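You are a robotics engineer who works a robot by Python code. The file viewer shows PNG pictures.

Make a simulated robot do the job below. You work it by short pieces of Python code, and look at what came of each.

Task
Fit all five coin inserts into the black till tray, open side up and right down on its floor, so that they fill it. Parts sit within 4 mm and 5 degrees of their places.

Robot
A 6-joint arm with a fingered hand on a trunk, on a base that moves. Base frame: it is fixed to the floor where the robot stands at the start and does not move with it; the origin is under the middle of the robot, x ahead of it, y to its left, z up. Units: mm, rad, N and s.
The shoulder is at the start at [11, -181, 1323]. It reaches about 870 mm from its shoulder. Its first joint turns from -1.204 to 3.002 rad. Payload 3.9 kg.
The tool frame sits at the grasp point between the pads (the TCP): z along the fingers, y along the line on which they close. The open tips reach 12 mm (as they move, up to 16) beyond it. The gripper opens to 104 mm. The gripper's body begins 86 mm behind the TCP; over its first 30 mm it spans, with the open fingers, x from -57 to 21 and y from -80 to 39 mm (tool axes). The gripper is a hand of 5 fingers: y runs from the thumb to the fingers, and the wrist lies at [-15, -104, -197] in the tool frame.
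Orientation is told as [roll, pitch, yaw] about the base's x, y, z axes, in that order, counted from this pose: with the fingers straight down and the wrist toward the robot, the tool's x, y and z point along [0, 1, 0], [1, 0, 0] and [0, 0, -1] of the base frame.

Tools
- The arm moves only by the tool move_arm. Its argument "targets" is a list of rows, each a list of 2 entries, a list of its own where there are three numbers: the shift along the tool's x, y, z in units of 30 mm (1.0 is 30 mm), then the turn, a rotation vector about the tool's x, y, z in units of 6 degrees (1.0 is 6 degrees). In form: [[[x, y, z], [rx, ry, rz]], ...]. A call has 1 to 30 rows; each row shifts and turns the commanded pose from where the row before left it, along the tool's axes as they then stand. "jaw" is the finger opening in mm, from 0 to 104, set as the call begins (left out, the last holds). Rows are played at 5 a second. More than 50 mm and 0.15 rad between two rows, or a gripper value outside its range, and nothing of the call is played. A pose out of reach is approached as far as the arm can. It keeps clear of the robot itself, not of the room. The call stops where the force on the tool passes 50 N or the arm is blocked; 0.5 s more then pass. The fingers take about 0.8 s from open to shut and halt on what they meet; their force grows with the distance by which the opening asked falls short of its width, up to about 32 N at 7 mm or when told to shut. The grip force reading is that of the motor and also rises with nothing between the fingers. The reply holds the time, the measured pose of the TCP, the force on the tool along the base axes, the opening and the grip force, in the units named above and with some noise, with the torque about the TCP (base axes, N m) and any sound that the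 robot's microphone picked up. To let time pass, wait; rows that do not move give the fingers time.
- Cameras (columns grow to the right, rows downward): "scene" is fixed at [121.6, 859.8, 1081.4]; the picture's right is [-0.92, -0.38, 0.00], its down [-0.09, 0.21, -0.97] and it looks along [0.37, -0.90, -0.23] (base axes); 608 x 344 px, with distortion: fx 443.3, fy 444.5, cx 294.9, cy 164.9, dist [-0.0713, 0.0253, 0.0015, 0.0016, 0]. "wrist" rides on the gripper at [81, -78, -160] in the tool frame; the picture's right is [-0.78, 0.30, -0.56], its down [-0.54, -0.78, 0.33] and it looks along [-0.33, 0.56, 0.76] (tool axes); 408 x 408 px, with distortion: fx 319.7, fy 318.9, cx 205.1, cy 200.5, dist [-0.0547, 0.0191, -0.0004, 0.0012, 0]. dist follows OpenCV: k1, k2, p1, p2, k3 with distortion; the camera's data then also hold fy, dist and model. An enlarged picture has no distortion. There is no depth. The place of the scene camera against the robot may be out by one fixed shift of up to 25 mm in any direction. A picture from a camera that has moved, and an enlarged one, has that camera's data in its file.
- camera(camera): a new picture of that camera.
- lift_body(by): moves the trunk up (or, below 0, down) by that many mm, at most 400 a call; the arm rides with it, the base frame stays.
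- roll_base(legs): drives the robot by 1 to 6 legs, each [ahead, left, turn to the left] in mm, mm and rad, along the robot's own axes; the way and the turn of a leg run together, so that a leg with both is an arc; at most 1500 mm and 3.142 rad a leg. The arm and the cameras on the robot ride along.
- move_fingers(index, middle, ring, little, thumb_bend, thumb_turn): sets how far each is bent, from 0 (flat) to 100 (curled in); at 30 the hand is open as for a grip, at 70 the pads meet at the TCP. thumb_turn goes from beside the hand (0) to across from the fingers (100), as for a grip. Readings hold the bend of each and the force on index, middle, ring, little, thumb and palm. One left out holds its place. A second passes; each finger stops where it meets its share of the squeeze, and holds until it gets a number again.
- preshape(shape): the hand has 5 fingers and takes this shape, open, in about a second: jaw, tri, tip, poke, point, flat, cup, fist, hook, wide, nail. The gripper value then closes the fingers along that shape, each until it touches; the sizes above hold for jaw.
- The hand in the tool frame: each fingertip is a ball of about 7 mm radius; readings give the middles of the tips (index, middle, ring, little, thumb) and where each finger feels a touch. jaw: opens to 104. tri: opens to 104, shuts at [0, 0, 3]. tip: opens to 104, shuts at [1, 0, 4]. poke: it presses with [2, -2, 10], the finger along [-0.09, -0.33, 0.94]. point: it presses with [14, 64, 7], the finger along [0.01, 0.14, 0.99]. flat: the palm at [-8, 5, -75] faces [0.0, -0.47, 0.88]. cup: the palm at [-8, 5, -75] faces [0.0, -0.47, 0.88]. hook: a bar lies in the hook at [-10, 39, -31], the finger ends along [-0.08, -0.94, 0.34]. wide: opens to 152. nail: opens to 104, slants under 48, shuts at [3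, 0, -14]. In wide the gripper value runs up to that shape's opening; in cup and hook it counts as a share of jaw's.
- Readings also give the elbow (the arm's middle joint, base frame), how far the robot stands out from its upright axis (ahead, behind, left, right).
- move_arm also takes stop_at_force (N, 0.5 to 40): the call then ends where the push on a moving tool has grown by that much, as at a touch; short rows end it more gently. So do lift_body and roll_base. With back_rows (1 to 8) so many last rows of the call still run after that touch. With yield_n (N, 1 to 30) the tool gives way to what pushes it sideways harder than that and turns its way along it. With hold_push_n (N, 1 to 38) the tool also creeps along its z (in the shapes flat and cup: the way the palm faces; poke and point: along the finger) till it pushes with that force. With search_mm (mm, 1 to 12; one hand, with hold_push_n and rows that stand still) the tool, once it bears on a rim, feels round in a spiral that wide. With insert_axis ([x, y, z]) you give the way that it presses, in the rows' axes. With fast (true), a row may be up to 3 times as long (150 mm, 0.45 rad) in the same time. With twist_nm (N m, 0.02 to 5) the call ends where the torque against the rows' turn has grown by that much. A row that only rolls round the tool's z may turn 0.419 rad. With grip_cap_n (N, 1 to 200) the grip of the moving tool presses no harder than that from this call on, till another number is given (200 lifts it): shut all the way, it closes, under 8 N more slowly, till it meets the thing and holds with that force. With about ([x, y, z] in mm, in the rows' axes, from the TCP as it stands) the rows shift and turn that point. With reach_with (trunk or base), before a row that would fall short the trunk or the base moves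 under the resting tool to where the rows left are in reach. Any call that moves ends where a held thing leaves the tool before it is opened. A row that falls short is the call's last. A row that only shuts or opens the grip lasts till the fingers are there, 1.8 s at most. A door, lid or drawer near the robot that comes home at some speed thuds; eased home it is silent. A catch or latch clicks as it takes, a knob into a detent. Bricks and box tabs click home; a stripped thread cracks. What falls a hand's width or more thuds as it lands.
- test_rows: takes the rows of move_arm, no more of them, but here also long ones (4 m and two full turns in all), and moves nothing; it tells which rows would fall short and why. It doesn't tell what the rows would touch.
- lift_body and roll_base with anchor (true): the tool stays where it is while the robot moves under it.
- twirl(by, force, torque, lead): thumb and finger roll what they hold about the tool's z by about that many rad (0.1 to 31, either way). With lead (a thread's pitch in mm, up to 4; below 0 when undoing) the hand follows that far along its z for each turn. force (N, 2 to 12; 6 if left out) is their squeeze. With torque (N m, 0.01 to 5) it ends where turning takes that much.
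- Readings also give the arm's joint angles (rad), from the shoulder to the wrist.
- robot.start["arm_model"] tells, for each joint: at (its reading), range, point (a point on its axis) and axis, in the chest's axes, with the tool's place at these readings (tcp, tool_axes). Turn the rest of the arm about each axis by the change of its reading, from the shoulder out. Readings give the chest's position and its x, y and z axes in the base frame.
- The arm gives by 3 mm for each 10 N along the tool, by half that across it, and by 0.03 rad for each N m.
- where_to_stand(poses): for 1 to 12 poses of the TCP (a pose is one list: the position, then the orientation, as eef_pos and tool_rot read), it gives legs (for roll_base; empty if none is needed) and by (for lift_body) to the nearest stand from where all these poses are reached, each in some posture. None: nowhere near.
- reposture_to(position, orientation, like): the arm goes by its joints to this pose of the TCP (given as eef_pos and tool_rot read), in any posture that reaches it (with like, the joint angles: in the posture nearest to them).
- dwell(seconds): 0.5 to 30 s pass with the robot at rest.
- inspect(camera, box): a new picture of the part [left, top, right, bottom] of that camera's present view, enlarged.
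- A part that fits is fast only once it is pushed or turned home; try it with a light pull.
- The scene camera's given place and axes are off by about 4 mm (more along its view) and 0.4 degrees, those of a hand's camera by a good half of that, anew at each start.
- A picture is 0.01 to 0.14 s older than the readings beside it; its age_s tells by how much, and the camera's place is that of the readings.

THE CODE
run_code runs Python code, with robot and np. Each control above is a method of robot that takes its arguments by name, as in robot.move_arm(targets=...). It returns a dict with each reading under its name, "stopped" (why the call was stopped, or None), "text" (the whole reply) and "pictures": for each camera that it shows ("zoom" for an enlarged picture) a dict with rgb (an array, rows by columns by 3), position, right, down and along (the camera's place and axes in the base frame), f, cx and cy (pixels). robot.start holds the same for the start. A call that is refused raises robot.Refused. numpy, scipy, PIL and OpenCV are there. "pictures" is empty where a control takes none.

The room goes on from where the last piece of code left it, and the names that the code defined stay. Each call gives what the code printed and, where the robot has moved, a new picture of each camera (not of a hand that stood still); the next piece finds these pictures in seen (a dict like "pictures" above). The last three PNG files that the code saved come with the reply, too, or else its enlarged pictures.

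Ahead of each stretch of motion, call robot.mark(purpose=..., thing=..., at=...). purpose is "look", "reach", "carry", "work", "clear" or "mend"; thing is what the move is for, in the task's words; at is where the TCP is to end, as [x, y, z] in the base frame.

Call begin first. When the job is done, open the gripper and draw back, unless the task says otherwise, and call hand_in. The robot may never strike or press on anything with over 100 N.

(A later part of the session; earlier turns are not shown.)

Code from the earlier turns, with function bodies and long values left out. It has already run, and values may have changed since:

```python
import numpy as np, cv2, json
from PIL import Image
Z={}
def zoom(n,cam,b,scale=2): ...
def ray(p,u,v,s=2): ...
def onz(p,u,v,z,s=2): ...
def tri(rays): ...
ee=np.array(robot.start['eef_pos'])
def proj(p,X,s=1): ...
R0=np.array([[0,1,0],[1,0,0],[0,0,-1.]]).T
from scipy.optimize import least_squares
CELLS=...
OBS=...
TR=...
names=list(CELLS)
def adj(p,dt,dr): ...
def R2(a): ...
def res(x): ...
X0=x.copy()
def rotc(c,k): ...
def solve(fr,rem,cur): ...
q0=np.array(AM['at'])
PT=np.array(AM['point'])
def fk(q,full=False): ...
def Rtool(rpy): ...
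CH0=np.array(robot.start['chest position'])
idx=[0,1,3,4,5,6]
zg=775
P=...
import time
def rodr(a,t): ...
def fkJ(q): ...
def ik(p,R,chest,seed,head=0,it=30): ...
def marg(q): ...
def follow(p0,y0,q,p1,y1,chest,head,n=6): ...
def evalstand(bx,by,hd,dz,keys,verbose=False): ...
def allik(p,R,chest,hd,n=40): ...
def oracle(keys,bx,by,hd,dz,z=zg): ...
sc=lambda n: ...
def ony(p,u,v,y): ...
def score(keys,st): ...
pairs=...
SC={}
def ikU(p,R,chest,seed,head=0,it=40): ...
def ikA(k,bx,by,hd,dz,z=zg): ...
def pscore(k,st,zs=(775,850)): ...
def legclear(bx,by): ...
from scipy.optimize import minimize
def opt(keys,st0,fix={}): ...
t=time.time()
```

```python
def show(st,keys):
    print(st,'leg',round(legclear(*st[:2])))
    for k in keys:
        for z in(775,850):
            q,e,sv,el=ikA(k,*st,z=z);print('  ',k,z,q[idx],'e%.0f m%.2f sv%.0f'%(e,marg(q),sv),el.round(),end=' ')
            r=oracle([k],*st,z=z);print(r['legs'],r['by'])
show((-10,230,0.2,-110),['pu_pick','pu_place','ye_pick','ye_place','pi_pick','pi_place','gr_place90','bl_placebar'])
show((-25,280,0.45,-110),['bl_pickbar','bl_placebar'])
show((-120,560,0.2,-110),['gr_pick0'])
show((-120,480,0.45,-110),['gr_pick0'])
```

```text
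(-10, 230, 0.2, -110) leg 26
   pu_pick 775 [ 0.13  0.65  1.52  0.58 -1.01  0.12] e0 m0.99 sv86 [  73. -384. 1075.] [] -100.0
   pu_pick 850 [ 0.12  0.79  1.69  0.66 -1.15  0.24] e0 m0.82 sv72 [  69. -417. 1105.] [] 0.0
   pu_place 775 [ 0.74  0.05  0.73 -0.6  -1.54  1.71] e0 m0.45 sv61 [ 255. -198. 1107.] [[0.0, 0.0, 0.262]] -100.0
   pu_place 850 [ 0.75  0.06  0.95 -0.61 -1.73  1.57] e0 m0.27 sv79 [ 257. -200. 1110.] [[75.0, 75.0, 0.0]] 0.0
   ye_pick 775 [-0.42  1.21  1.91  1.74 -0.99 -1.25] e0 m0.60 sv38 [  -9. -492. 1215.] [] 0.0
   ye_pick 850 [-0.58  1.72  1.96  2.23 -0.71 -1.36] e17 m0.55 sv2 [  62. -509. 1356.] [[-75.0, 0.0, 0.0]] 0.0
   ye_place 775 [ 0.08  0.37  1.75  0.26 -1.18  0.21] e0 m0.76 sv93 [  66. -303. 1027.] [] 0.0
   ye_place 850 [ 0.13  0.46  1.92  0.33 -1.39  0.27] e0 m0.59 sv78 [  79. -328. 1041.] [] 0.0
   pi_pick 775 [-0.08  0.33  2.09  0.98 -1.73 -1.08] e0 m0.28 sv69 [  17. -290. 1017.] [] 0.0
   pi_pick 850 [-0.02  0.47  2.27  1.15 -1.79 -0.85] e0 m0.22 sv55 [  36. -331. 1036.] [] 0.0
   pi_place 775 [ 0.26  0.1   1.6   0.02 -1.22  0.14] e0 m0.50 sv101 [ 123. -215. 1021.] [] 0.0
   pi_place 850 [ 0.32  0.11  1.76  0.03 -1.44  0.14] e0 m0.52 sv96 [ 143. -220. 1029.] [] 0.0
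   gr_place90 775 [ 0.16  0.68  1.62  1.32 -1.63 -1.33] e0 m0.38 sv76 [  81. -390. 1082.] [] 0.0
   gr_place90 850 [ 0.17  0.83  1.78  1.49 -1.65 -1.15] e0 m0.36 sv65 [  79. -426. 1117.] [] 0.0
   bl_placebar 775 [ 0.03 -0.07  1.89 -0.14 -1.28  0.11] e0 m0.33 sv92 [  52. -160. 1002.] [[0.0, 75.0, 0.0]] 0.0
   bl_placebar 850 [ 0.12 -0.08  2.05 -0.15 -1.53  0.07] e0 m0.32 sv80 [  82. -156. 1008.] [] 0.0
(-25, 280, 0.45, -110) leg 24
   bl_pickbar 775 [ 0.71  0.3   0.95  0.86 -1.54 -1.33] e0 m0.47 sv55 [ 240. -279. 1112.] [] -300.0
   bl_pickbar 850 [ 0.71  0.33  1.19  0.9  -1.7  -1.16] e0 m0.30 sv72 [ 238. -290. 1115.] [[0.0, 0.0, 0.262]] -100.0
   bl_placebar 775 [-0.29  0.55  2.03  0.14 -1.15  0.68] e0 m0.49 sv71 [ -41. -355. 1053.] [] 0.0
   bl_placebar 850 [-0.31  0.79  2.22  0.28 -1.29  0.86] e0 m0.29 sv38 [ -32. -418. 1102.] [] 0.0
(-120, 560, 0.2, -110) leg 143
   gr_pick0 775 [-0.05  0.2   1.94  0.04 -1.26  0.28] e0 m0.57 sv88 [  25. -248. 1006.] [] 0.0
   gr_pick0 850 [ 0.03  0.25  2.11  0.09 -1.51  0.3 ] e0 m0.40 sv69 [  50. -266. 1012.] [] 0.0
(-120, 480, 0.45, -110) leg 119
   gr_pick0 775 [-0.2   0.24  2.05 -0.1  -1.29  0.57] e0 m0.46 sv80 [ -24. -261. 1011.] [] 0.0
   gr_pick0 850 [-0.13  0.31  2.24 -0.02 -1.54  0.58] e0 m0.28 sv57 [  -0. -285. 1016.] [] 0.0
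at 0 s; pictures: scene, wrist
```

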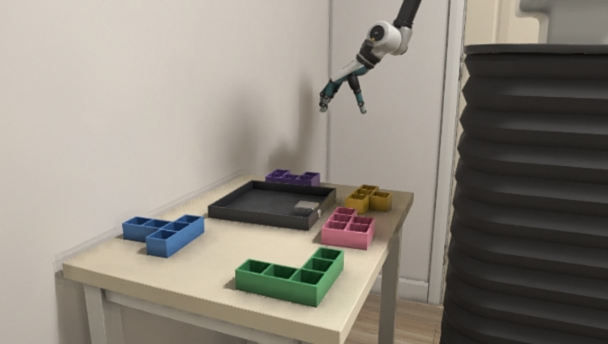

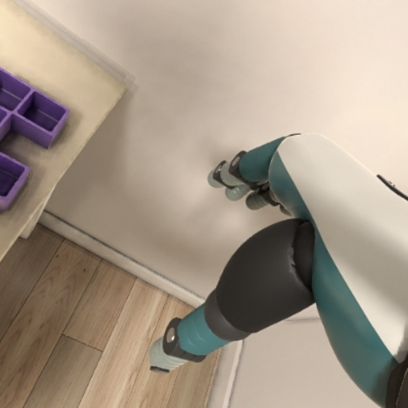

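```python
for dx,dz in[(60,0),(120,0),(180,0),(240,0),(0,-100),(0,-200),(100,-160),(150,-160)]:
    r=robot.test_rows(targets=[[[0,dx/30,-dz/30],[0,0,0]]])
    q,e,sv=ikU(ee+[dx,0,dz],R0,CH0+[0,0,-7],q0)
    w=fkJ(q)[3][4]-PT[0]
    print(dx,dz,q[idx],round(e),round(np.linalg.norm(w)),r['text'])
```

```text
60 0 [-1.17  2.62  1.4  -1.27 -0.13  3.9 ] 0 514 would fall short: row 1 (row 1: joint 1, 6 at its end (1 is at the shoulder); short by 22.0 mm and 0.017 rad; another posture of the arm reaches the last pose; with reach_with the robot looks for a place from which the rows are in reach)
fingertips at the last pose, as now bent (base frame): [[593.0, -320.0, 937.0], [594.0, -337.0, 936.0], [594.0, -354.0, 940.0], [592.0, -369.0, 959.0], [476.0, -326.0, 938.0]]
120 0 [-1.28  2.85  1.15 -2.24 -0.13  5.11] 0 565 would fall short: row 1 (row 1: joint 1, 6 at its end (1 is at the shoulder); short by 82.0 mm and 0.017 rad; another posture of the arm reaches the last pose; with reach_with the robot looks for a place from which the rows are in reach)
fingertips at the last pose, as now bent (base frame): [[653.0, -320.0, 937.0], [654.0, -337.0, 936.0], [654.0, -354.0, 940.0], [652.0, -369.0, 959.0], [536.0, -326.0, 938.0]]
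180 0 [-1.44  2.94  0.85 -2.71 -0.24  5.69] 0 617 would fall short: row 1 (row 1: joint 1, 6 at its end (1 is at the shoulder); short by 146.0 mm and 0.0 rad; another posture of the arm reaches the last pose; with reach_with the robot looks for a place from which the rows are in reach)
fingertips at the last pose, as now bent (base frame): [[713.0, -320.0, 937.0], [714.0, -337.0, 936.0], [714.0, -354.0, 940.0], [712.0, -369.0, 959.0], [596.0, -326.0, 938.0]]
240 0 [-1.86  2.99 -0.02 -2.95 -0.66  6.04] 10 657 would fall short: row 1 (row 1: joint 1, 6 at its end (1 is at the shoulder); short by 205.0 mm and 0.0 rad; the last pose is in reach with the trunk moved by -150.0 mm; with reach_with the robot looks for a place from which the rows are in reach)
fingertips at the last pose, as now bent (base frame): [[773.0, -320.0, 937.0], [774.0, -337.0, 936.0], [774.0, -354.0, 940.0], [772.0, -369.0, 959.0], [656.0, -326.0, 938.0]]
0 -100 [-1.43  2.54  1.46 -0.75 -0.41  3.31] 0 514 would fall short: row 1 (row 1: joint 1 at its end (1 is at the shoulder); short by 80.0 mm and 0.0 rad; another posture of the arm reaches the last pose; with reach_with the robot looks for a place from which the rows are in reach)
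fingertips at the last pose, as now bent (base frame): [[533.0, -320.0, 837.0], [534.0, -337.0, 836.0], [534.0, -354.0, 840.0], [532.0, -369.0, 859.0], [416.0, -326.0, 838.0]]
0 -200 [-1.77  2.69  1.09 -0.85 -0.45  3.63] 0 575 would fall short: row 1 (row 1: joint 1 at its end (1 is at the shoulder); short by 180.0 mm and 0.0 rad; another posture of the arm reaches the last pose; with reach_with the robot looks for a place from which the rows are in reach)
fingertips at the last pose, as now bent (base frame): [[533.0, -320.0, 737.0], [534.0, -337.0, 736.0], [534.0, -354.0, 740.0], [532.0, -369.0, 759.0], [416.0, -326.0, 738.0]]
100 -160 [-1.76  2.87  0.7  -1.8  -0.21  4.76] 0 620 would fall short: row 1 (row 1: joint 1 at its end (1 is at the shoulder); short by 170.0 mm and 0.0 rad; another posture of the arm reaches the last pose; with reach_with the robot looks for a place from which the rows are in reach)
fingertips at the last pose, as now bent (base frame): [[633.0, -320.0, 777.0], [634.0, -337.0, 776.0], [634.0, -354.0, 780.0], [632.0, -369.0, 799.0], [516.0, -326.0, 778.0]]
150 -160 [-2.01  2.97  0.21 -2.63 -0.32  5.72] 0 658 would fall short: row 1 (row 1: joint 1 at its end (1 is at the shoulder); short by 199.0 mm and 0.0 rad; another posture of the arm reaches the last pose; with reach_with the robot looks for a place from which the rows are in reach)
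fingertips at the last pose, as now bent (base frame): [[683.0, -320.0, 777.0], [684.0, -337.0, 776.0], [684.0, -354.0, 780.0], [682.0, -369.0, 799.0], [566.0, -326.0, 778.0]]
at 0 s; pictures: scene, wrist
```

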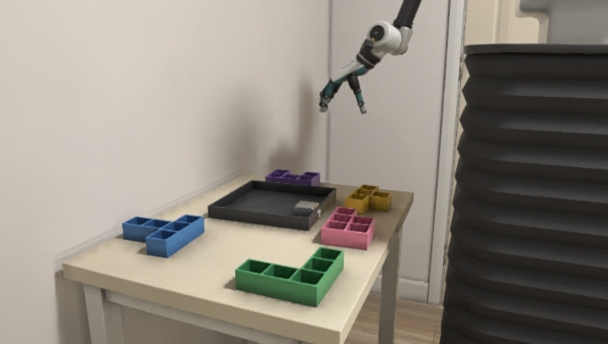

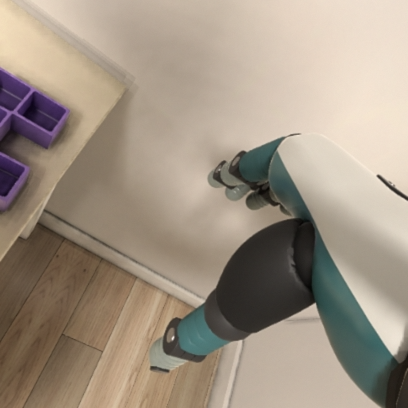

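```python
S1=(-15,258,0.31,-110)
for k in['pu_pick','pu_place','pi_pick','pi_place','bl_pickbar','bl_placebar']:
    for z in(770,850):
        q,e,sv,el=ikA(k,*S1,z=z);print('  ',k,z,q[idx],'e%.0f m%.2f sv%.0f'%(e,marg(q),sv),el.round())
LAST=dict(robot.start)
def st_(r,show=True):
    global LAST
    LAST=r
    if show:print({k:r.get(k) for k in('stopped','t','eef_pos','tool_rot','contact_force','wrist_torque','width','finger_force','finger forces','joint angles','robot x, y, heading')})
    return r
def leg_to(bx,by,hd):
    x,y,h=LAST['robot x, y, heading'];d=R2(-h)@np.array([bx-x,by-y]);th=hd-h
    M=np.eye(2) if abs(th)<1e-6 else np.array([[np.sin(th),-(1-np.cos(th))],[1-np.cos(th),np.sin(th)]])/th
    a=np.linalg.solve(M,d);return [float(a[0]),float(a[1]),float(th)]
lg=leg_to(*S1[:3]);print(lg)
robot.mark(purpose='reach',thing='purple coin insert',at=[554,-137,772])
r=st_(robot.roll_base(legs=[lg]));print(r['text'])
```

```text
pu_pick 770 [-0.09  0.9   1.51  0.75 -0.81  0.27] e0 m1.00 sv65 [  21. -441. 1125.]
   pu_pick 850 [-0.26  1.21  1.71  0.87 -0.77  0.53] e0 m0.81 sv33 [  10. -492. 1213.]
   pu_place 770 [ 0.64  0.21  0.86 -0.47 -1.58  1.69] e0 m0.43 sv69 [ 227. -252. 1089.]
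   pu_place 850 [ 0.66  0.24  1.08 -0.46 -1.79  1.56] e0 m0.22 sv85 [ 231. -260. 1095.]
   pi_pick 770 [-0.26  0.71  2.12  1.23 -1.37 -0.99] e0 m0.39 sv60 [ -26. -397. 1081.]
   pi_pick 850 [-0.3   1.07  2.3   1.44 -1.17 -0.77] e0 m0.21 sv33 [  -7. -473. 1172.]
   pi_place 770 [ 0.14  0.33  1.67  0.16 -1.18  0.29] e0 m0.73 sv97 [  83. -290. 1026.]
   pi_place 850 [ 0.19  0.4   1.85  0.23 -1.41  0.33] e0 m0.60 sv84 [  98. -312. 1039.]
   bl_pickbar 770 [ 0.87  0.09  0.7   0.7  -1.47 -1.43] e0 m0.49 sv36 [ 282. -212. 1142.]
   bl_pickbar 850 [ 0.84  0.1   1.03  0.71 -1.7  -1.25] e0 m0.31 sv64 [ 275. -216. 1133.]
   bl_placebar 770 [-0.08  0.2   1.95  0.01 -1.25  0.32] e0 m0.56 sv87 [  14. -247. 1006.]
   bl_placebar 850 [-0.    0.25  2.14  0.06 -1.51  0.34] e0 m0.37 sv67 [  40. -265. 1011.]
[25.68380724678196, 258.6740225315082, 0.31]
{'stopped': None, 't': 2.4, 'eef_pos': [538.9, 87.9, 938.1], 'tool_rot': [0.0, 0.001, 0.307], 'contact_force': [-0.3, 0.5, 0.7], 'wrist_torque': [-0.02, -0.01, -0.02], 'width': 103.4, 'finger_force': 0.1, 'finger forces': [0.0, 0.1, 0.0, 0.0, 0.0, 0.0], 'joint angles': [-1.096, 2.353, 0.0, 1.772, -0.368, -0.344, 2.707], 'robot x, y, heading': [-13.1, 252.4, 0.301]}
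t: 2.4
eef_pos: [538.9, 87.9, 938.1]
tool_rot: [0.0, 0.001, 0.307]
contact_force: [-0.3, 0.5, 0.7]
wrist_torque: [-0.02, -0.01, -0.02]
width: 103.4
finger_force: 0.1
shape: jaw
bend: [30.0, 30.0, 30.0, 30.0, 30.0, 97.0]
finger forces: [0.0, 0.1, 0.0, 0.0, 0.0, 0.0]
fingertips: [[5.9, 58.1, 3.3], [-10.9, 59.7, 4.2], [-29.0, 60.2, 0.6], [-42.8, 57.2, -19.5], [-0.5, -58.8, 1.7]]
joint angles: [-1.096, 2.353, 0.0, 1.772, -0.368, -0.344, 2.707]
elbow: [333.4, -72.4, 1402.1]
trunk travel left (down, up): [-425.0, 32.0]
robot x, y, heading: [-13.1, 252.4, 0.301]
stands out: [553.0, 306.0, 284.0, 491.0]
chest position: [-38.5, 243.5, 1322.7]
chest axes: [[0.954, 0.2999, -0.0047], [-0.2999, 0.954, 0.0022], [0.0051, -0.0007, 1.0]]
at 2 s; pictures: scene, wrist
```

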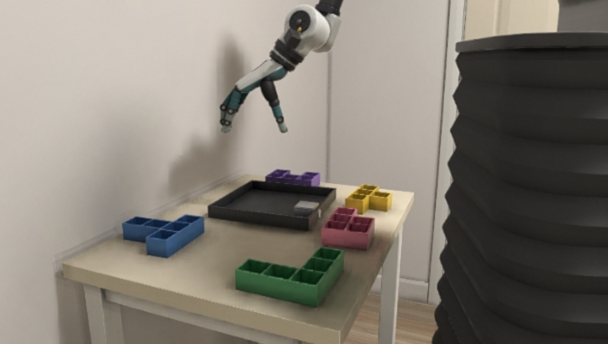

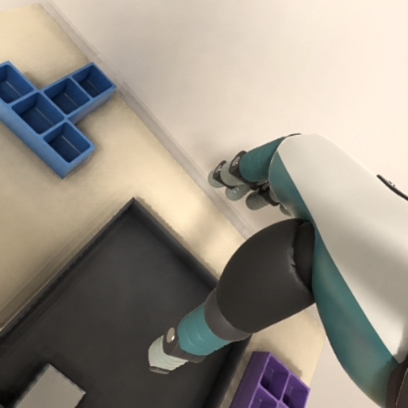

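```python
zoom('w1_blue','wrist',[0,50,130,180])
zoom('w1_tray','wrist',[0,158,250,408])
zoom('w1_pur','wrist',[200,298,310,408])
```

```text
w1_blue (408, 408, 3) 957.7 633.7 467.4
w1_tray (408, 408, 3) 502.7 335.5 68.4
w1_pur (408, 408, 3) 1134.0 23.2 -348.6
at 2 s; pictures: z_w1_blue.png, z_w1_tray.png, z_w1_pur.png
```

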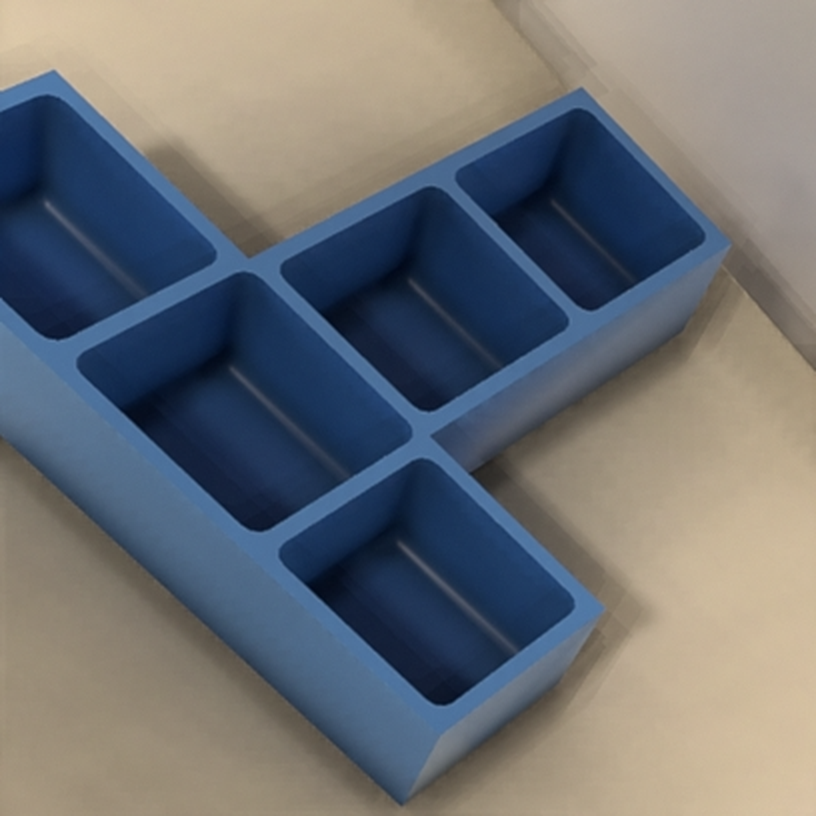

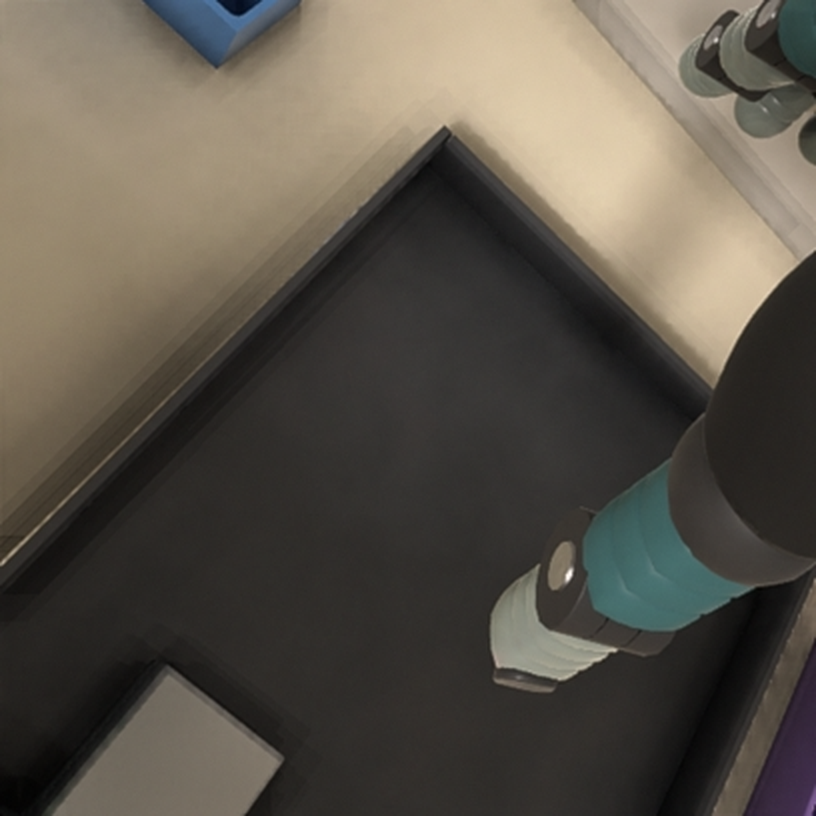

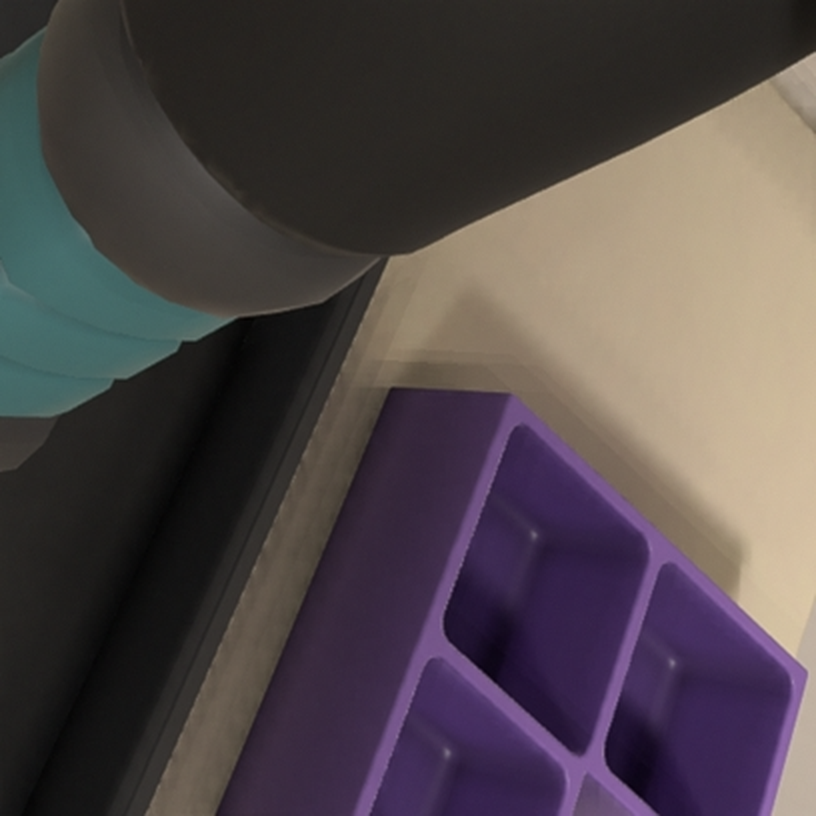

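```python
for n in['w1_blue','w1_tray','w1_pur']:
    p=Z[n];print(p['position'],*(np.array2string(np.array(p[k]),precision=4) for k in('right','down','along')))
p=seen['wrist'];print(p['position'],*(np.array2string(np.array(p[k]),precision=4) for k in('right','down','along')))
for i in range(3):
    r=robot.camera(camera='wrist');p=r['pictures']['wrist'];print(p['position'],np.array2string(np.array(p['along']),precision=4),r.get('eef_pos'),r.get('tool_rot'),list(r.keys()))
p=robot.start['pictures']['wrist'];Rt=Rtool(robot.start['tool_rot'])
print(Rt.T@(p['position']-ee),np.array2string(Rt.T@np.array([p['right'],p['down'],p['along']]).T,precision=4))
p=Z['w1_blue'];Rt=Rtool(LAST['tool_rot'])
print(Rt.T@(p['position']-LAST['eef_pos']),np.array2string(Rt.T@np.array([p['right'],p['down'],p['along']]).T,precision=4))
```

```text
[ 440.7  139.2 1098.6] [ 0.5176 -0.6507  0.5556] [-0.581  -0.744  -0.3301] [ 0.6282 -0.152  -0.7631]
[ 440.7  139.2 1098.6] [ 0.5176 -0.6507  0.5556] [-0.581  -0.744  -0.3301] [ 0.6282 -0.152  -0.7631]
[ 440.7  139.2 1098.6] [ 0.5176 -0.6507  0.5556] [-0.581  -0.744  -0.3301] [ 0.6282 -0.152  -0.7631]
[ 440.7  139.2 1098.6] [ 0.5176 -0.6507  0.5556] [-0.581  -0.744  -0.3301] [ 0.6282 -0.152  -0.7631]
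[ 440.7  139.2 1098.6] [ 0.6282 -0.152  -0.7631] None None ['stopped', 'text', 'taken', 'pictures']
[ 440.7  139.2 1098.6] [ 0.6282 -0.152  -0.7631] None None ['stopped', 'text', 'taken', 'pictures']
[ 440.7  139.2 1098.6] [ 0.6282 -0.152  -0.7631] None None ['stopped', 'text', 'taken', 'pictures']
[  80.96  -79.98 -160.58] [[-0.7761 -0.5347 -0.3342]
 [ 0.2953 -0.7766  0.5565]
 [-0.5571  0.3333  0.7606]]
[  78.58  -78.27 -160.42] [[-0.7767 -0.5336 -0.3347]
 [ 0.2962 -0.7783  0.5537]
 [-0.5559  0.3309  0.7625]]
at 2 s; pictures: none, as the robot has not moved
```

```python
lib = r'''
from scipy.ndimage import map_coordinates, gaussian_filter
GEO=dict(c=41.8,g=0.7,ao=17.8,ai=19.2,h=31.3,zt=750.5,W=110.,H=26.4,Wi=106.)
HUE=dict(green=(55,85),blue=(98,115),pink=(160,180),yellow=(15,26),purple=(122,145))
def cam_of(p): return np.array([p['right'],p['down'],p['along']],float).T,np.array(p['position'],float)
def piece_edges(n,G):
    S=set(CELLS[n]);c,g,h=G['c'],G['g'],G['h'];E=[]
    for (i,j) in CELLS[n]:
        for d in[(1,0),(0,1),(-1,0),(0,-1)]:
            t=(-d[1],d[0]);o=np.array([i*c,j*c,0.]);D=np.array([*d,0.]);T=np.array([*t,0.])
            nb=(i+d[0],j+d[1]) in S
            a=G['ai'] if nb else G['ao']
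            E.append(('rim',o+D*a-T*12.5,o+D*a+T*12.5,D))
            if not nb:
                e=c/2-g
                E.append(('top',o+D*e-T*17,o+D*e+T*17,D))
                E.append(('bot',o+D*e-T*17-[0,0,h],o+D*e+T*17-[0,0,h],D))
                for s in(1,-1):
                    if (i+s*t[0],j+s*t[1]) not in S:
                        E.append(('ver',o+D*e+s*T*e-[0,0,4],o+D*e+s*T*e-[0,0,h-4],(D,s*T)))
    return E
def tray_edges(G):
    E=[];W,H=G['W'],G['H']
    for d in[(1,0),(0,1),(-1,0),(0,-1)]:
        D=np.array([*d,0.]);T=np.array([-d[1],d[0],0.])
        for k in range(5):
            a,b=-104+k*41.6,-104+(k+1)*41.6
            E.append(('top',D*W+T*a,D*W+T*b,D));E.append(('bot',D*W+T*a-[0,0,H],D*W+T*b-[0,0,H],D))
        E.append(('ver',D*W+T*W-[0,0,4],D*W+T*W-[0,0,H-4],(D,T)));E.append(('ver',D*W-T*W-[0,0,4],D*W-T*W-[0,0,H-4],(D,-T)))
    return E
def edges(n,G): return tray_edges(G) if n=='tray' else piece_edges(n,G)
def boxes(n,G):
    if n=='tray': return [(np.array([-G['W'],-G['W'],-G['H']]),np.array([G['W'],G['W'],0]))]
    c,e=G['c'],G['c']/2-G['g']
    return [(np.array([i*c-e,j*c-e,-G['h']]),np.array([i*c+e,j*c+e,0])) for i,j in CELLS[n]]
def hits(o,Pts,B,shr=0.3):
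    out=np.zeros(len(Pts),bool);d=Pts-o
    for lo,hi in B:
        with np.errstate(all='ignore'):
            t1=(lo+shr-o)/d;t2=(hi-shr-o)/d
        a=np.minimum(t1,t2).max(1);b=np.maximum(t1,t2).min(1)
        out|=(a<b)&(a<1)&(b>0)
    return out
def pj(p,Rc,tc,X):
    Y=(X-tc)@Rc;return np.stack([p['f']*Y[...,0]/Y[...,2]+p['cx'],p['f']*Y[...,1]/Y[...,2]+p['cy']],-1)
def prep(p):
    if 'im' not in p:
        p['im']=gaussian_filter(p['rgb'].astype(float),(0.8,0.8,0));p['hsv']=cv2.cvtColor(p['im'].astype(np.uint8),cv2.COLOR_RGB2HSV)
def isobj(n,p,uv):
    u=np.clip(np.round(uv[...,0]).astype(int),0,p['rgb'].shape[1]-1);v=np.clip(np.round(uv[...,1]).astype(int),0,p['rgb'].shape[0]-1)
    H=p['hsv'][v,u].astype(int)
    if n=='tray': return H[...,2]<95
    lo,hi=HUE[n];ok=(H[...,0]>=lo)&(H[...,0]<=hi)
    if n=='pink': ok|=H[...,0]<=3
    return ok&(H[...,1]>(125 if n=='yellow' else 50))
def istable(p,uv):
    u=np.clip(np.round(uv[...,0]).astype(int),0,p['rgb'].shape[1]-1);v=np.clip(np.round(uv[...,1]).astype(int),0,p['rgb'].shape[0]-1)
    H=p['hsv'][v,u].astype(int);return (H[...,0]>8)&(H[...,0]<30)&(H[...,2]>70)&(H[...,1]<130)&(H[...,1]>25)
def measure(n,p,Rc,tc,Ro,to,G,rng_mm=2.0,others=(),kinds=('rim','top','bot','ver')):
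    prep(p);out=[];o=Ro.T@(tc-to);B=boxes(n,G);hh,ww=p['rgb'].shape[:2]
    for ei,(kind,A,Bp,D) in enumerate(edges(n,G)):
        if kind not in kinds: continue
        vd=o-(A+Bp)/2;vd/=np.linalg.norm(vd)
        if kind=='top' and vd@D>-0.03: continue
        if kind=='bot' and vd@D<0.12: continue
        if kind=='ver':
            if not(vd@D[0]>0.1 and vd@D[1]<-0.05): continue
            D=D[1]
        Pts=A+(Bp-A)*np.linspace(0.05,0.95,6)[:,None]
        ok=~hits(o,Pts,B) if kind in('bot','ver') else np.ones(6,bool)
        Wd=Pts@Ro.T+to
        for(m,Rm,tm) in others:
            if m!=n: ok&=~hits(Rm.T@(tc-tm),(Wd-tm)@Rm,boxes(m,G),-0.2 if kind!='rim' else 0.3) if m!='tray' else ~hits(Rm.T@(tc-tm),(Wd-tm)@Rm,boxes(m,G))|(kind in('rim','top'))
        if ((Wd-tc)@Rc[:,2]).min()<20: continue
        uv=pj(p,Rc,tc,Wd);T=uv[-1]-uv[0]
        if np.linalg.norm(T)<5: continue
        T/=np.linalg.norm(T);N=np.array([-T[1],T[0]])
        outd=D if kind!='bot' else np.array([0,0,-1.])
        dn=(pj(p,Rc,tc,Wd[2]+Ro@outd)-uv[2])@N
        if dn<0:N=-N
        ppm=p['f']/((Wd[2]-tc)@Rc[:,2]);L=max(2.5,rng_mm*ppm);s=np.arange(-L-2,L+2.01,0.5)
        for k in range(6):
            if not ok[k]: continue
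            Q=uv[k]+s[:,None,None]*N+np.array([-3,-1.5,0,1.5,3])[None,:,None]*T
            if Q[...,0].min()<1 or Q[...,1].min()<1 or Q[...,0].max()>ww-2 or Q[...,1].max()>hh-2: continue
            pr=np.stack([map_coordinates(p['im'][...,c],[Q[...,1],Q[...,0]],order=1).mean(1) for c in range(3)],1)
            gr=np.gradient(pr,0.5,axis=0)
            if kind=='rim': m=gr.sum(1)/1.7
            elif n=='tray': m=gr.sum(1)/1.7
            else:
                ch=pr/(pr.sum(1,keepdims=True)+20);m=np.linalg.norm(gr,axis=1)*np.minimum(1,np.linalg.norm(np.gradient(ch,0.5,axis=0),axis=1)/0.012)
            mid=uv[k]+s[:,None]*N
            off=min(3.0,max(2.0,0.8*ppm))
            if kind=='rim': good=isobj(n,p,mid-off*N)&isobj(n,p,mid+1.5*N)
            elif n=='tray': good=isobj(n,p,mid-off*N)&istable(p,mid+off*N)
            else: good=isobj(n,p,mid-off*N)&~isobj(n,p,mid+(off+1)*N)
            pk=np.r_[False,(m[1:-1]>=m[:-2])&(m[1:-1]>m[2:]),False]&good&(np.abs(s)<=L)
            if not pk.any(): continue
            i=np.argmax(np.where(pk,m*np.exp(-0.5*(s/L)**2),-1))
            if m[i]<3.5: continue
            de=0.5*(m[i-1]-m[i+1])/(m[i-1]-2*m[i]+m[i+1]-1e-9)*0.5
            out.append((ei,*(uv[k]+(s[i]+de)*N),ppm))
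    return np.array(out).reshape(-1,4)
def edge_res(E,M,p,Rc,tc,Ro,to):
    ei=M[:,0].astype(int);a=pj(p,Rc,tc,E[0][ei]@Ro.T+to);b=pj(p,Rc,tc,E[1][ei]@Ro.T+to)
    T=b-a;T/=np.linalg.norm(T,axis=1,keepdims=True)
    return ((M[:,1]-a[:,0])*-T[:,1]+(M[:,2]-a[:,1])*T[:,0])/M[:,3]
def earr(n,G):
    E=edges(n,G);return np.array([e[1] for e in E]),np.array([e[2] for e in E])
def overlay(p,Rc,tc,objs,G,Ms=(),s=2):
    im=cv2.resize(p['rgb'],None,fx=s,fy=s,interpolation=cv2.INTER_CUBIC).copy()
    f=lambda uv:tuple(np.round(((np.array(uv)+0.5)*s-0.5)*8).astype(int).tolist())
    for n,Ro,to in objs:
        for kind,A,B,D in edges(n,G):
            if kind in('bot','ver') and n!='tray' and hits(Ro.T@(tc-to),np.array([(A+B)/2]),boxes(n,G))[0]: continue
            Wd=np.array([A,B])@Ro.T+to
            if ((Wd-tc)@Rc[:,2]).min()<20: continue
            uv=pj(p,Rc,tc,Wd)
            if np.abs(uv).max()<5000: cv2.line(im,f(uv[0]),f(uv[1]),(255,255,0) if kind in('rim','top') else(0,255,255),1,cv2.LINE_AA,3)
    for M in Ms:
        for m in M: cv2.circle(im,f(m[1:3]),14,(255,0,0),-1,cv2.LINE_AA,3)
    return im
def Rz(a): return rodr([0,0,1],a)
def rv(v): return cv2.Rodrigues(np.array(v,float))[0]
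'''
open('lib1.py','w').write(lib);exec(lib)
POSE={n:X0[19+3*k:22+3*k].copy() for k,n in enumerate(names+['tray'])}
# stations: dict(cam,pics)
def tiles(cam='wrist',size=136,only=None):
    out=[]
    xs=np.linspace(0,408-size,int(np.ceil(408/size))).round().astype(int)
    for y in xs:
        for x in xs:
            if only is not None and not(((only[:,0]>x-4)&(only[:,0]<x+size+4)&(only[:,1]>y-4)&(only[:,1]<y+size+4)).any()):continue
            out.append(robot.inspect(camera=cam,box=[int(x),int(y),int(x+size),int(y+size)])['pictures']['zoom'])
    return out
ST={'scene':dict(cam='s',pics=[Z[n] for n in['green','blue','purple','pink','yellow','tray']],objs=names+['tray']),
    'w0':dict(cam='w',pics=[Z['wpurple']],objs=['purple']),
    'w1':dict(cam='w',pics=tiles(),objs=['purple','blue','tray'])}
def opose(n,v,G): return Rz(v[2]),np.array([v[0],v[1],G['zt']+(G['H'] if n=='tray' else G['h'])])
ims=[]
for n in['w1_blue','w1_tray','w1_pur']:
    p=Z[n];Rc,tc=cam_of(p);objs=[(m,*opose(m,POSE[m],GEO)) for m in['purple','blue','tray']]
    ims.append(overlay(p,Rc,tc,objs,GEO))
Image.fromarray(np.hstack(ims)).resize((1836,612)).save('ov.png')
```

```text
at 2 s; pictures: ov.png
```

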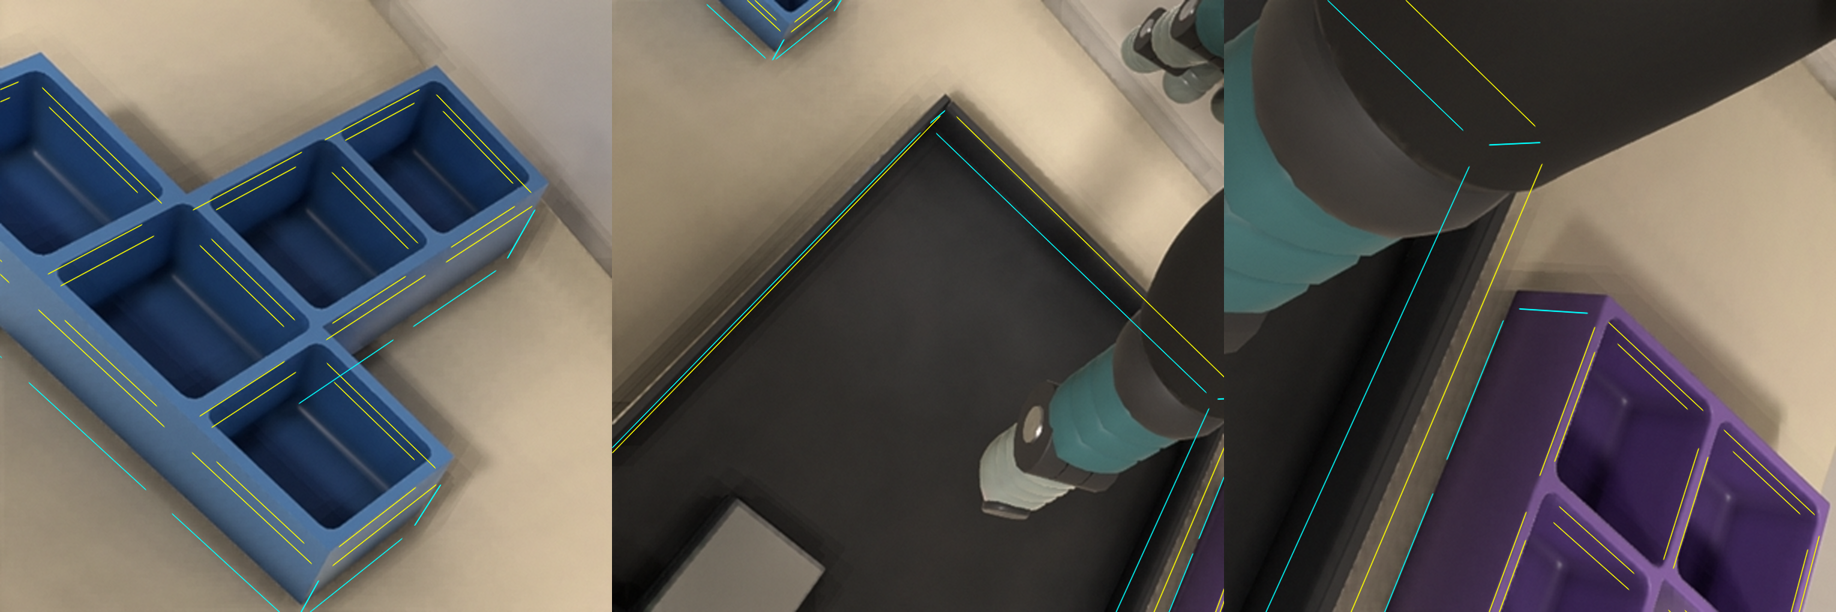

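```python
lib2=r'''
GK=['c','g','ao','ai','h','zt','W','H']
def getG(V): return dict(zip(GK,V['G']))
def stcam(V,sn,p=None):
    s=ST[sn];Rc,tc=cam_of(s['pics'][0] if p is None else p)
    if s['cam']=='s': return rv(V['cs'][3:])@Rc,tc+V['cs'][:3]
    R1=Rc@rv(V['cw'][3:]);t1=tc+Rc@V['cw'][:3]
    e=V['e:'+sn];return rv(e[3:])@R1,t1+e[:3]
def base(n): return n.split('@')[0]
def objpose(V,n,G):
    v=V['o:'+n]
    if len(v)==6: return rv([v[4],v[5],0])@Rz(v[2]),np.array([v[0],v[1],v[3]])
    z=G['zt']+(G['H'] if base(n)=='tray' else G['h'])
    if n.endswith('@in'): z+=V['fl'][0]
    return Rz(v[2]),np.array([v[0],v[1],z])
def collect(V,sns,rng_mm):
    G=getG(V)
    for sn in sns:
        s=ST[sn];s['M']=[];V.setdefault('e:'+sn,np.zeros(6))
        oth=[(base(n),*objpose(V,n,G)) for n in s['objs']]
        for pi,p in enumerate(s['pics']):
            Rc,tc=stcam(V,sn,p)
            for n in s['objs']:
                M=measure(base(n),p,Rc,tc,*objpose(V,n,G),G,rng_mm,oth)
                if len(M): s['M'].append((pi,n,M))
SE=np.array([0.5,0.5,0.5,0.002,0.002,0.002])
def resid(V,sns,parts=False):
    G=getG(V);r=[];pr=[];EA={};info=[]
    for sn in sns:
        s=ST[sn];Rc,tc=stcam(V,sn);OP={}
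        for pi,n,M in s.get('M',[]):
            b=base(n)
            if b not in EA:EA[b]=earr(b,G)
            if n not in OP:OP[n]=objpose(V,n,G)
            e=edge_res(EA[b],M,s['pics'][pi],Rc,tc,*OP[n]);info.append((sn,n,e))
            e=e/0.25;r.append(np.sign(e)*np.sqrt(np.log1p(e*e))*0.6)
        for p,n,f,uv,sg in s.get('pts',[]):
            X=f(G)
            if n is not None: Ro,to=objpose(V,n,G);X=Ro@X+to
            r.append((pj(p,Rc,tc,X)-((np.array(uv)+0.5)/2-0.5))/sg)
        if s['cam']=='w': pr.append(V['e:'+sn]/SE)
    if parts: return info
    pr+=[V['cs']/np.array([15,15,15,.006,.006,.006]),V['cw']/np.array([2.5,2.5,2.5,.004,.004,.004]),(V['fl']-3)/2]
    return np.concatenate(r+pr)
def solveV(V,sns,keys,nfev=15):
    sz=[len(V[k]) for k in keys];x0=np.concatenate([V[k] for k in keys])
    def un(x):
        W=dict(V);i=0
        for k,n in zip(keys,sz):W[k]=x[i:i+n];i+=n
        return W
    s=least_squares(lambda x:resid(un(x),sns),x0,x_scale='jac',max_nfev=nfev)
    V.update({k:v.copy() for k,v in un(s.x).items()});return s
def report(V,sns):
    d={}
    for sn,n,e in resid(V,sns,True):d.setdefault((sn,n),[]).extend(e)
    print({k:(len(v),round(float(np.median(np.abs(v))),2)) for k,v in d.items()})
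def showV(V,keys=None):
    for k,v in V.items():
        if keys is not None and k not in keys: continue
        v=v.copy()
        if k[:2]=='o:':
            v[2]=np.degrees(v[2]);v[4:]=np.degrees(v[4:])
        elif len(v)==6:v[3:]=np.degrees(v[3:])
        print(k,v)
def ovst(V,sn,pis=None,fn='ov.png',cols=3,s=1.5):
    G=getG(V);S=ST[sn];ims=[]
    for pi,p in enumerate(S['pics']):
        if pis is not None and pi not in pis: continue
        ims.append(overlay(p,*stcam(V,sn,p),[(base(n),*objpose(V,n,G)) for n in S['objs']],G,[M for a,n,M in S.get('M',[]) if a==pi],s))
    while len(ims)%cols:ims.append(np.zeros_like(ims[0]))
    Image.fromarray(np.vstack([np.hstack(ims[i:i+cols]) for i in range(0,len(ims),cols)])).save(fn)
def corner(i,j,sx,sy,t): return lambda G:np.array([i*G['c']+sx*(G['c']/2-G['g']),j*G['c']+sy*(G['c']/2-G['g']),(t-1)*G['h']])
def tcorner(sx,sy,t): return lambda G:np.array([sx*G['W'],sy*G['W'],(t-1)*G['H']])
'''
open('lib2.py','w').write(lib2);exec(lib2)
V={'G':np.array([GEO[k] for k in GK]),'cs':X0[7:13].copy(),'cw':np.zeros(6),'fl':np.array([3.]),'e:w0':np.zeros(6),'e:w1':np.zeros(6)}
for n in POSE:V['o:'+n]=POSE[n].copy()
for s in ST.values():s['pts']=[]
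for n in names:
    for i,j,sx,sy,t,pic,u,v in OBS[n]:ST['w0' if pic[0]=='w' else 'scene']['pts'].append((Z[pic],n,corner(i,j,sx,sy,t),(u,v),1.0))
for sx,sy,t,u,v in TR:ST['scene']['pts'].append((Z['tray'],'tray',tcorner(sx,sy,t),(u,v),1.0))
ft0=ee+np.array(robot.start['fingertips'])@R0.T
ST['scene']['pts']+=[(Z['hand'],None,lambda G:ft0[0],(343,569),3),(Z['hand'],None,lambda G:ft0[4],(667,580),3)]
for c_,uv in[((2,0,1,1,1),(582,87)),((2,0,1,-1,1),(731,244)),((0,1,1,1,1),(54,70)),((0,-1,1,-1,1),(606,608)),((0,-1,-1,-1,1),(441,734)),((0,-1,-1,-1,0),(403,805))]:ST['w1']['pts'].append((Z['w1_blue'],'blue',corner(*c_),uv,1.0))
for c_,uv in[((1,0,1,1,1),(512,393)),((1,0,1,1,0),(391,388)),((1,-1,1,-1,1),(808,671))]:ST['w1']['pts'].append((Z['w1_pur'],'purple',corner(*c_),uv,1.0))
ST['w1']['pts'].append((Z['w1_tray'],'tray',tcorner(1,1,1),(445,126),1.0))
sns=list(ST);keys=[k for k in V if k not in('fl','e:scene')]
t=time.time()
s=solveV(V,sns,keys);print(s.cost,len(s.fun));V['G'][2:4]=[17.8,19.2];showV(V)
for rg in(1.5,1.0):
    collect(V,sns,rg);s=solveV(V,sns,keys,8);report(V,sns)
showV(V);print(time.time()-t)
ovst(V,'w1',s=1)
```

```text
31.38729624036857 159
G [ 41.87   0.69  17.8   19.2   31.29 750.55 110.08  26.96]
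cs [  2.48  17.12 -10.9   -0.15   0.09  -0.1 ]
cw [-1.21  1.6   0.15 -0.14 -0.09  0.  ]
fl [3.]
e:w0 [ 0.02 -0.01  0.09  0.02  0.01 -0.02]
e:w1 [-0.08 -0.02 -0.14 -0.02  0.03  0.  ]
o:green [319.27 355.41  -0.31]
o:blue [605.54 269.04   3.96]
o:pink [347.12 110.57   3.99]
o:yellow [349.24 -72.75  -3.79]
o:purple [ 554.78 -136.8     4.02]
o:tray [522.33  21.6    3.52]
{('scene', 'green'): (229, 0.03), ('scene', 'pink'): (384, 0.09), ('scene', 'blue'): (204, 0.08), ('scene', 'tray'): (178, 0.13), ('scene', 'purple'): (281, 0.13), ('scene', 'yellow'): (158, 0.11), ('w0', 'purple'): (72, 0.05), ('w1', 'blue'): (157, 0.07), ('w1', 'tray'): (31, 0.06), ('w1', 'purple'): (75, 0.1)}
{('scene', 'green'): (229, 0.03), ('scene', 'pink'): (384, 0.09), ('scene', 'blue'): (204, 0.08), ('scene', 'tray'): (164, 0.11), ('scene', 'purple'): (278, 0.12), ('scene', 'yellow'): (155, 0.1), ('w0', 'purple'): (72, 0.06), ('w1', 'blue'): (160, 0.07), ('w1', 'tray'): (30, 0.05), ('w1', 'purple'): (70, 0.07)}
G [ 41.9    0.67  17.47  19.45  31.48 750.51 109.64  27.13]
cs [  2.8   17.77 -10.48  -0.14   0.11  -0.12]
cw [-1.04  1.48  0.03 -0.13 -0.09 -0.01]
fl [3.]
e:w0 [ 0.03 -0.    0.13  0.02  0.02 -0.01]
e:w1 [-0.08 -0.02 -0.17 -0.02  0.02  0.  ]
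o:green [319.41 355.96  -0.32]
o:blue [605.72 269.36   3.91]
o:pink [347.08 111.23   3.96]
o:yellow [349.38 -72.49  -3.79]
o:purple [ 555.08 -136.62    3.96]
o:tray [522.62  22.94   3.42]
e:scene [0. 0. 0. 0. 0. 0.]
23.031792163848877
at 2 s; pictures: ov.png
```

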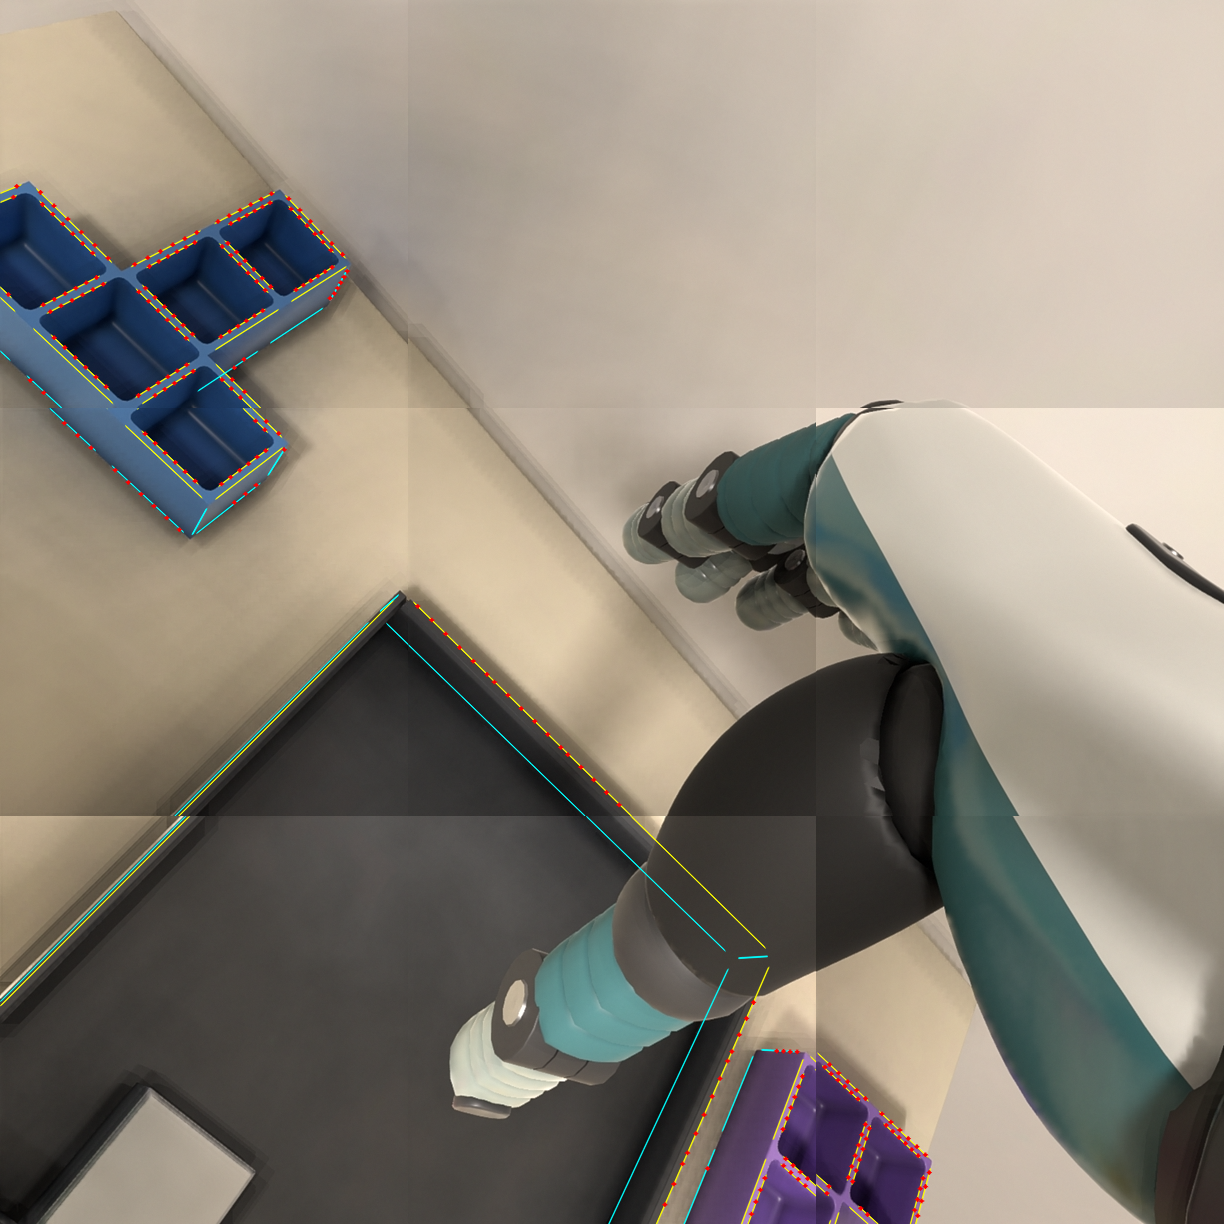

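```python
def chest_of(r):
    A=np.array(r['chest axes']);return np.array(r['chest position'])+[0,0,-7*0],A
qn=np.array(LAST['joint angles']);ch,A=chest_of(LAST);print(A.T@fk(qn)[0]+ch, A@fk(qn)[0]+ch,LAST['eef_pos'])
print(np.array(robot.start['chest axes']).T@fk(q0)[0]+CH0,np.array(robot.start['chest axes'])@fk(q0)[0]+CH0,ee)
```

```text
[536.48  90.1  941.31] [ 348.5  -213.45  947.18] [538.9, 87.9, 938.1]
[ 474.7  -324.31  940.94] [ 478.1  -326.89  947.66] [ 476.7 -328.4  937.3]
at 2 s; pictures: none, as the robot has not moved
```

```python
def ikW(p,R,seed,r=None,dz=0):
    r=r or LAST;A=np.array(r['chest axes']).T;ch=np.array(r['chest position'])+[0,0,dz-3.5]
    return ikU(A.T@(np.array(p)-ch),A.T@R,np.zeros(3),np.array(seed,float))
def fkW(q,r=None):
    r=r or LAST;A=np.array(r['chest axes']).T;ch=np.array(r['chest position'])+[0,0,-3.5]
    p,R,J,ps=fkJ(q);return A@p+ch,A@R,ps@A.T+ch
for z in(930,950):
    qt,e,sv=ikW([555,-137,z],Rtool([0,0,np.radians(4)]),[0,0.9,0,1.5,0.7,-0.8,0.3]);print(z,qt,e,sv)
qt,e,sv=ikW([555,-137,935],Rtool([0,0,np.radians(4)]),[0,0.9,0,1.5,0.7,-0.8,0.3])
for t in np.linspace(0,1,11):
    p,R,ps=fkW(qn*(1-t)+qt*t);print(round(t,1),p.round(),R[:,2],'cam',(p+R@[81,-78,-160]).round(),'elbow',ps[2].round())
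```

```text
930 [-0.18  1.1   0.    1.67  0.82 -0.83  0.44] 0.0013194393914142436 46.69772952154145
950 [-0.23  1.2   0.    1.71  0.86 -0.8   0.52] 0.02088840267725711 34.81778200319559
0.0 [536.  90. 938.] [-0. -0. -1.] cam [ 438.  144. 1098.] elbow [ 333.  -71. 1400.]
0.1 [578.  46. 975.] [ 0.12 -0.04 -0.99] cam [ 464.  112. 1120.] elbow [ 309. -107. 1403.]
0.2 [ 606.   -3. 1007.] [ 0.21 -0.09 -0.97] cam [ 484.   77. 1138.] elbow [ 282. -139. 1399.]
0.3 [ 621.  -53. 1031.] [ 0.26 -0.14 -0.96] cam [ 499.   41. 1152.] elbow [ 255. -167. 1388.]
0.4 [ 624. -102. 1045.] [ 0.27 -0.19 -0.94] cam [ 507.    5. 1159.] elbow [ 228. -190. 1371.]
0.5 [ 618. -143. 1047.] [ 0.25 -0.22 -0.94] cam [ 509.  -27. 1160.] elbow [ 204. -208. 1346.]
0.6 [ 605. -174. 1037.] [ 0.21 -0.23 -0.95] cam [ 506.  -53. 1154.] elbow [ 182. -219. 1317.]
0.7 [ 590. -190. 1017.] [ 0.15 -0.21 -0.97] cam [ 499.  -71. 1143.] elbow [ 164. -224. 1284.]
0.8 [ 575. -190.  991.] [ 0.09 -0.16 -0.98] cam [ 491.  -78. 1128.] elbow [ 152. -222. 1248.]
0.9 [ 563. -172.  962.] [ 0.04 -0.09 -1.  ] cam [ 481.  -75. 1111.] elbow [ 144. -213. 1211.]
1.0 [ 555. -137.  935.] [ 0. -0. -1.] cam [ 472.  -62. 1095.] elbow [ 142. -198. 1174.]
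at 2 s; pictures: none, as the robot has not moved
```

```python
robot.mark(purpose='reach',thing='purple coin insert',at=[555,-137,772])
r=st_(robot.preshape(shape='tri'));print(r['fingertips'],r['bend'])
r=st_(robot.reposture_to(position=[555,-137,945],orientation=[0,0,float(np.radians(4))],like=[float(v) for v in qt]))
print(r['text'])
```

```text
{'stopped': None, 't': 3.2, 'eef_pos': [539.0, 85.5, 937.6], 'tool_rot': [0.002, 0.0, 0.307], 'contact_force': [-0.1, 0.2, 0.5], 'wrist_torque': [0.0, -0.01, -0.02], 'width': 102.1, 'finger_force': 0.0, 'finger forces': [0.0, 0.1, 0.0, 0.1, 0.0, 0.0], 'joint angles': [-1.098, 2.354, 0.0, 1.77, -0.37, -0.344, 2.71], 'robot x, y, heading': [-13.1, 252.3, 0.301]}
[[8.9, 57.9, 3.4], [-8.6, 59.8, 4.0], [-25.0, -7.1, -52.8], [-36.7, -9.0, -55.2], [-0.5, -58.8, 1.7]] [31.0, 30.0, 94.0, 92.0, 30.0, 97.0]
{'stopped': None, 't': 7.6, 'eef_pos': [555.2, -137.6, 944.2], 'tool_rot': [-0.001, -0.006, 0.067], 'contact_force': [-0.1, -0.2, -0.2], 'wrist_torque': [0.02, -0.01, 0.02], 'width': 102.1, 'finger_force': 0.1, 'finger forces': [0.0, 0.0, 0.1, 0.0, 0.1, 0.0], 'joint angles': [-0.232, 1.173, 0.0, 1.721, 0.826, -0.805, 0.527], 'robot x, y, heading': [-13.1, 252.3, 0.301]}
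t: 7.6
eef_pos: [555.2, -137.6, 944.2]
tool_rot: [-0.001, -0.006, 0.067]
contact_force: [-0.1, -0.2, -0.2]
wrist_torque: [0.02, -0.01, 0.02]
width: 102.1
finger_force: 0.1
shape: tri
bend: [31.0, 30.0, 95.0, 96.0, 30.0, 97.0]
finger forces: [0.0, 0.0, 0.1, 0.0, 0.1, 0.0]
fingertips: [[8.9, 57.9, 3.4], [-8.6, 59.8, 4.0], [-23.6, -7.0, -55.7], [-36.6, -7.8, -60.9], [0.3, -59.9, 1.9]]
joint angles: [-0.232, 1.173, 0.0, 1.721, 0.826, -0.805, 0.527]
elbow: [141.8, -205.9, 1192.0]
trunk travel left (down, up): [-425.0, 32.0]
robot x, y, heading: [-13.1, 252.3, 0.301]
stands out: [498.0, 307.0, 284.0, 610.0]
chest position: [-37.7, 240.4, 1321.9]
chest axes: [[0.954, 0.2997, -0.0035], [-0.2997, 0.954, 0.0042], [0.0046, -0.0029, 1.0]]
at 8 s; pictures: scene, wrist
```

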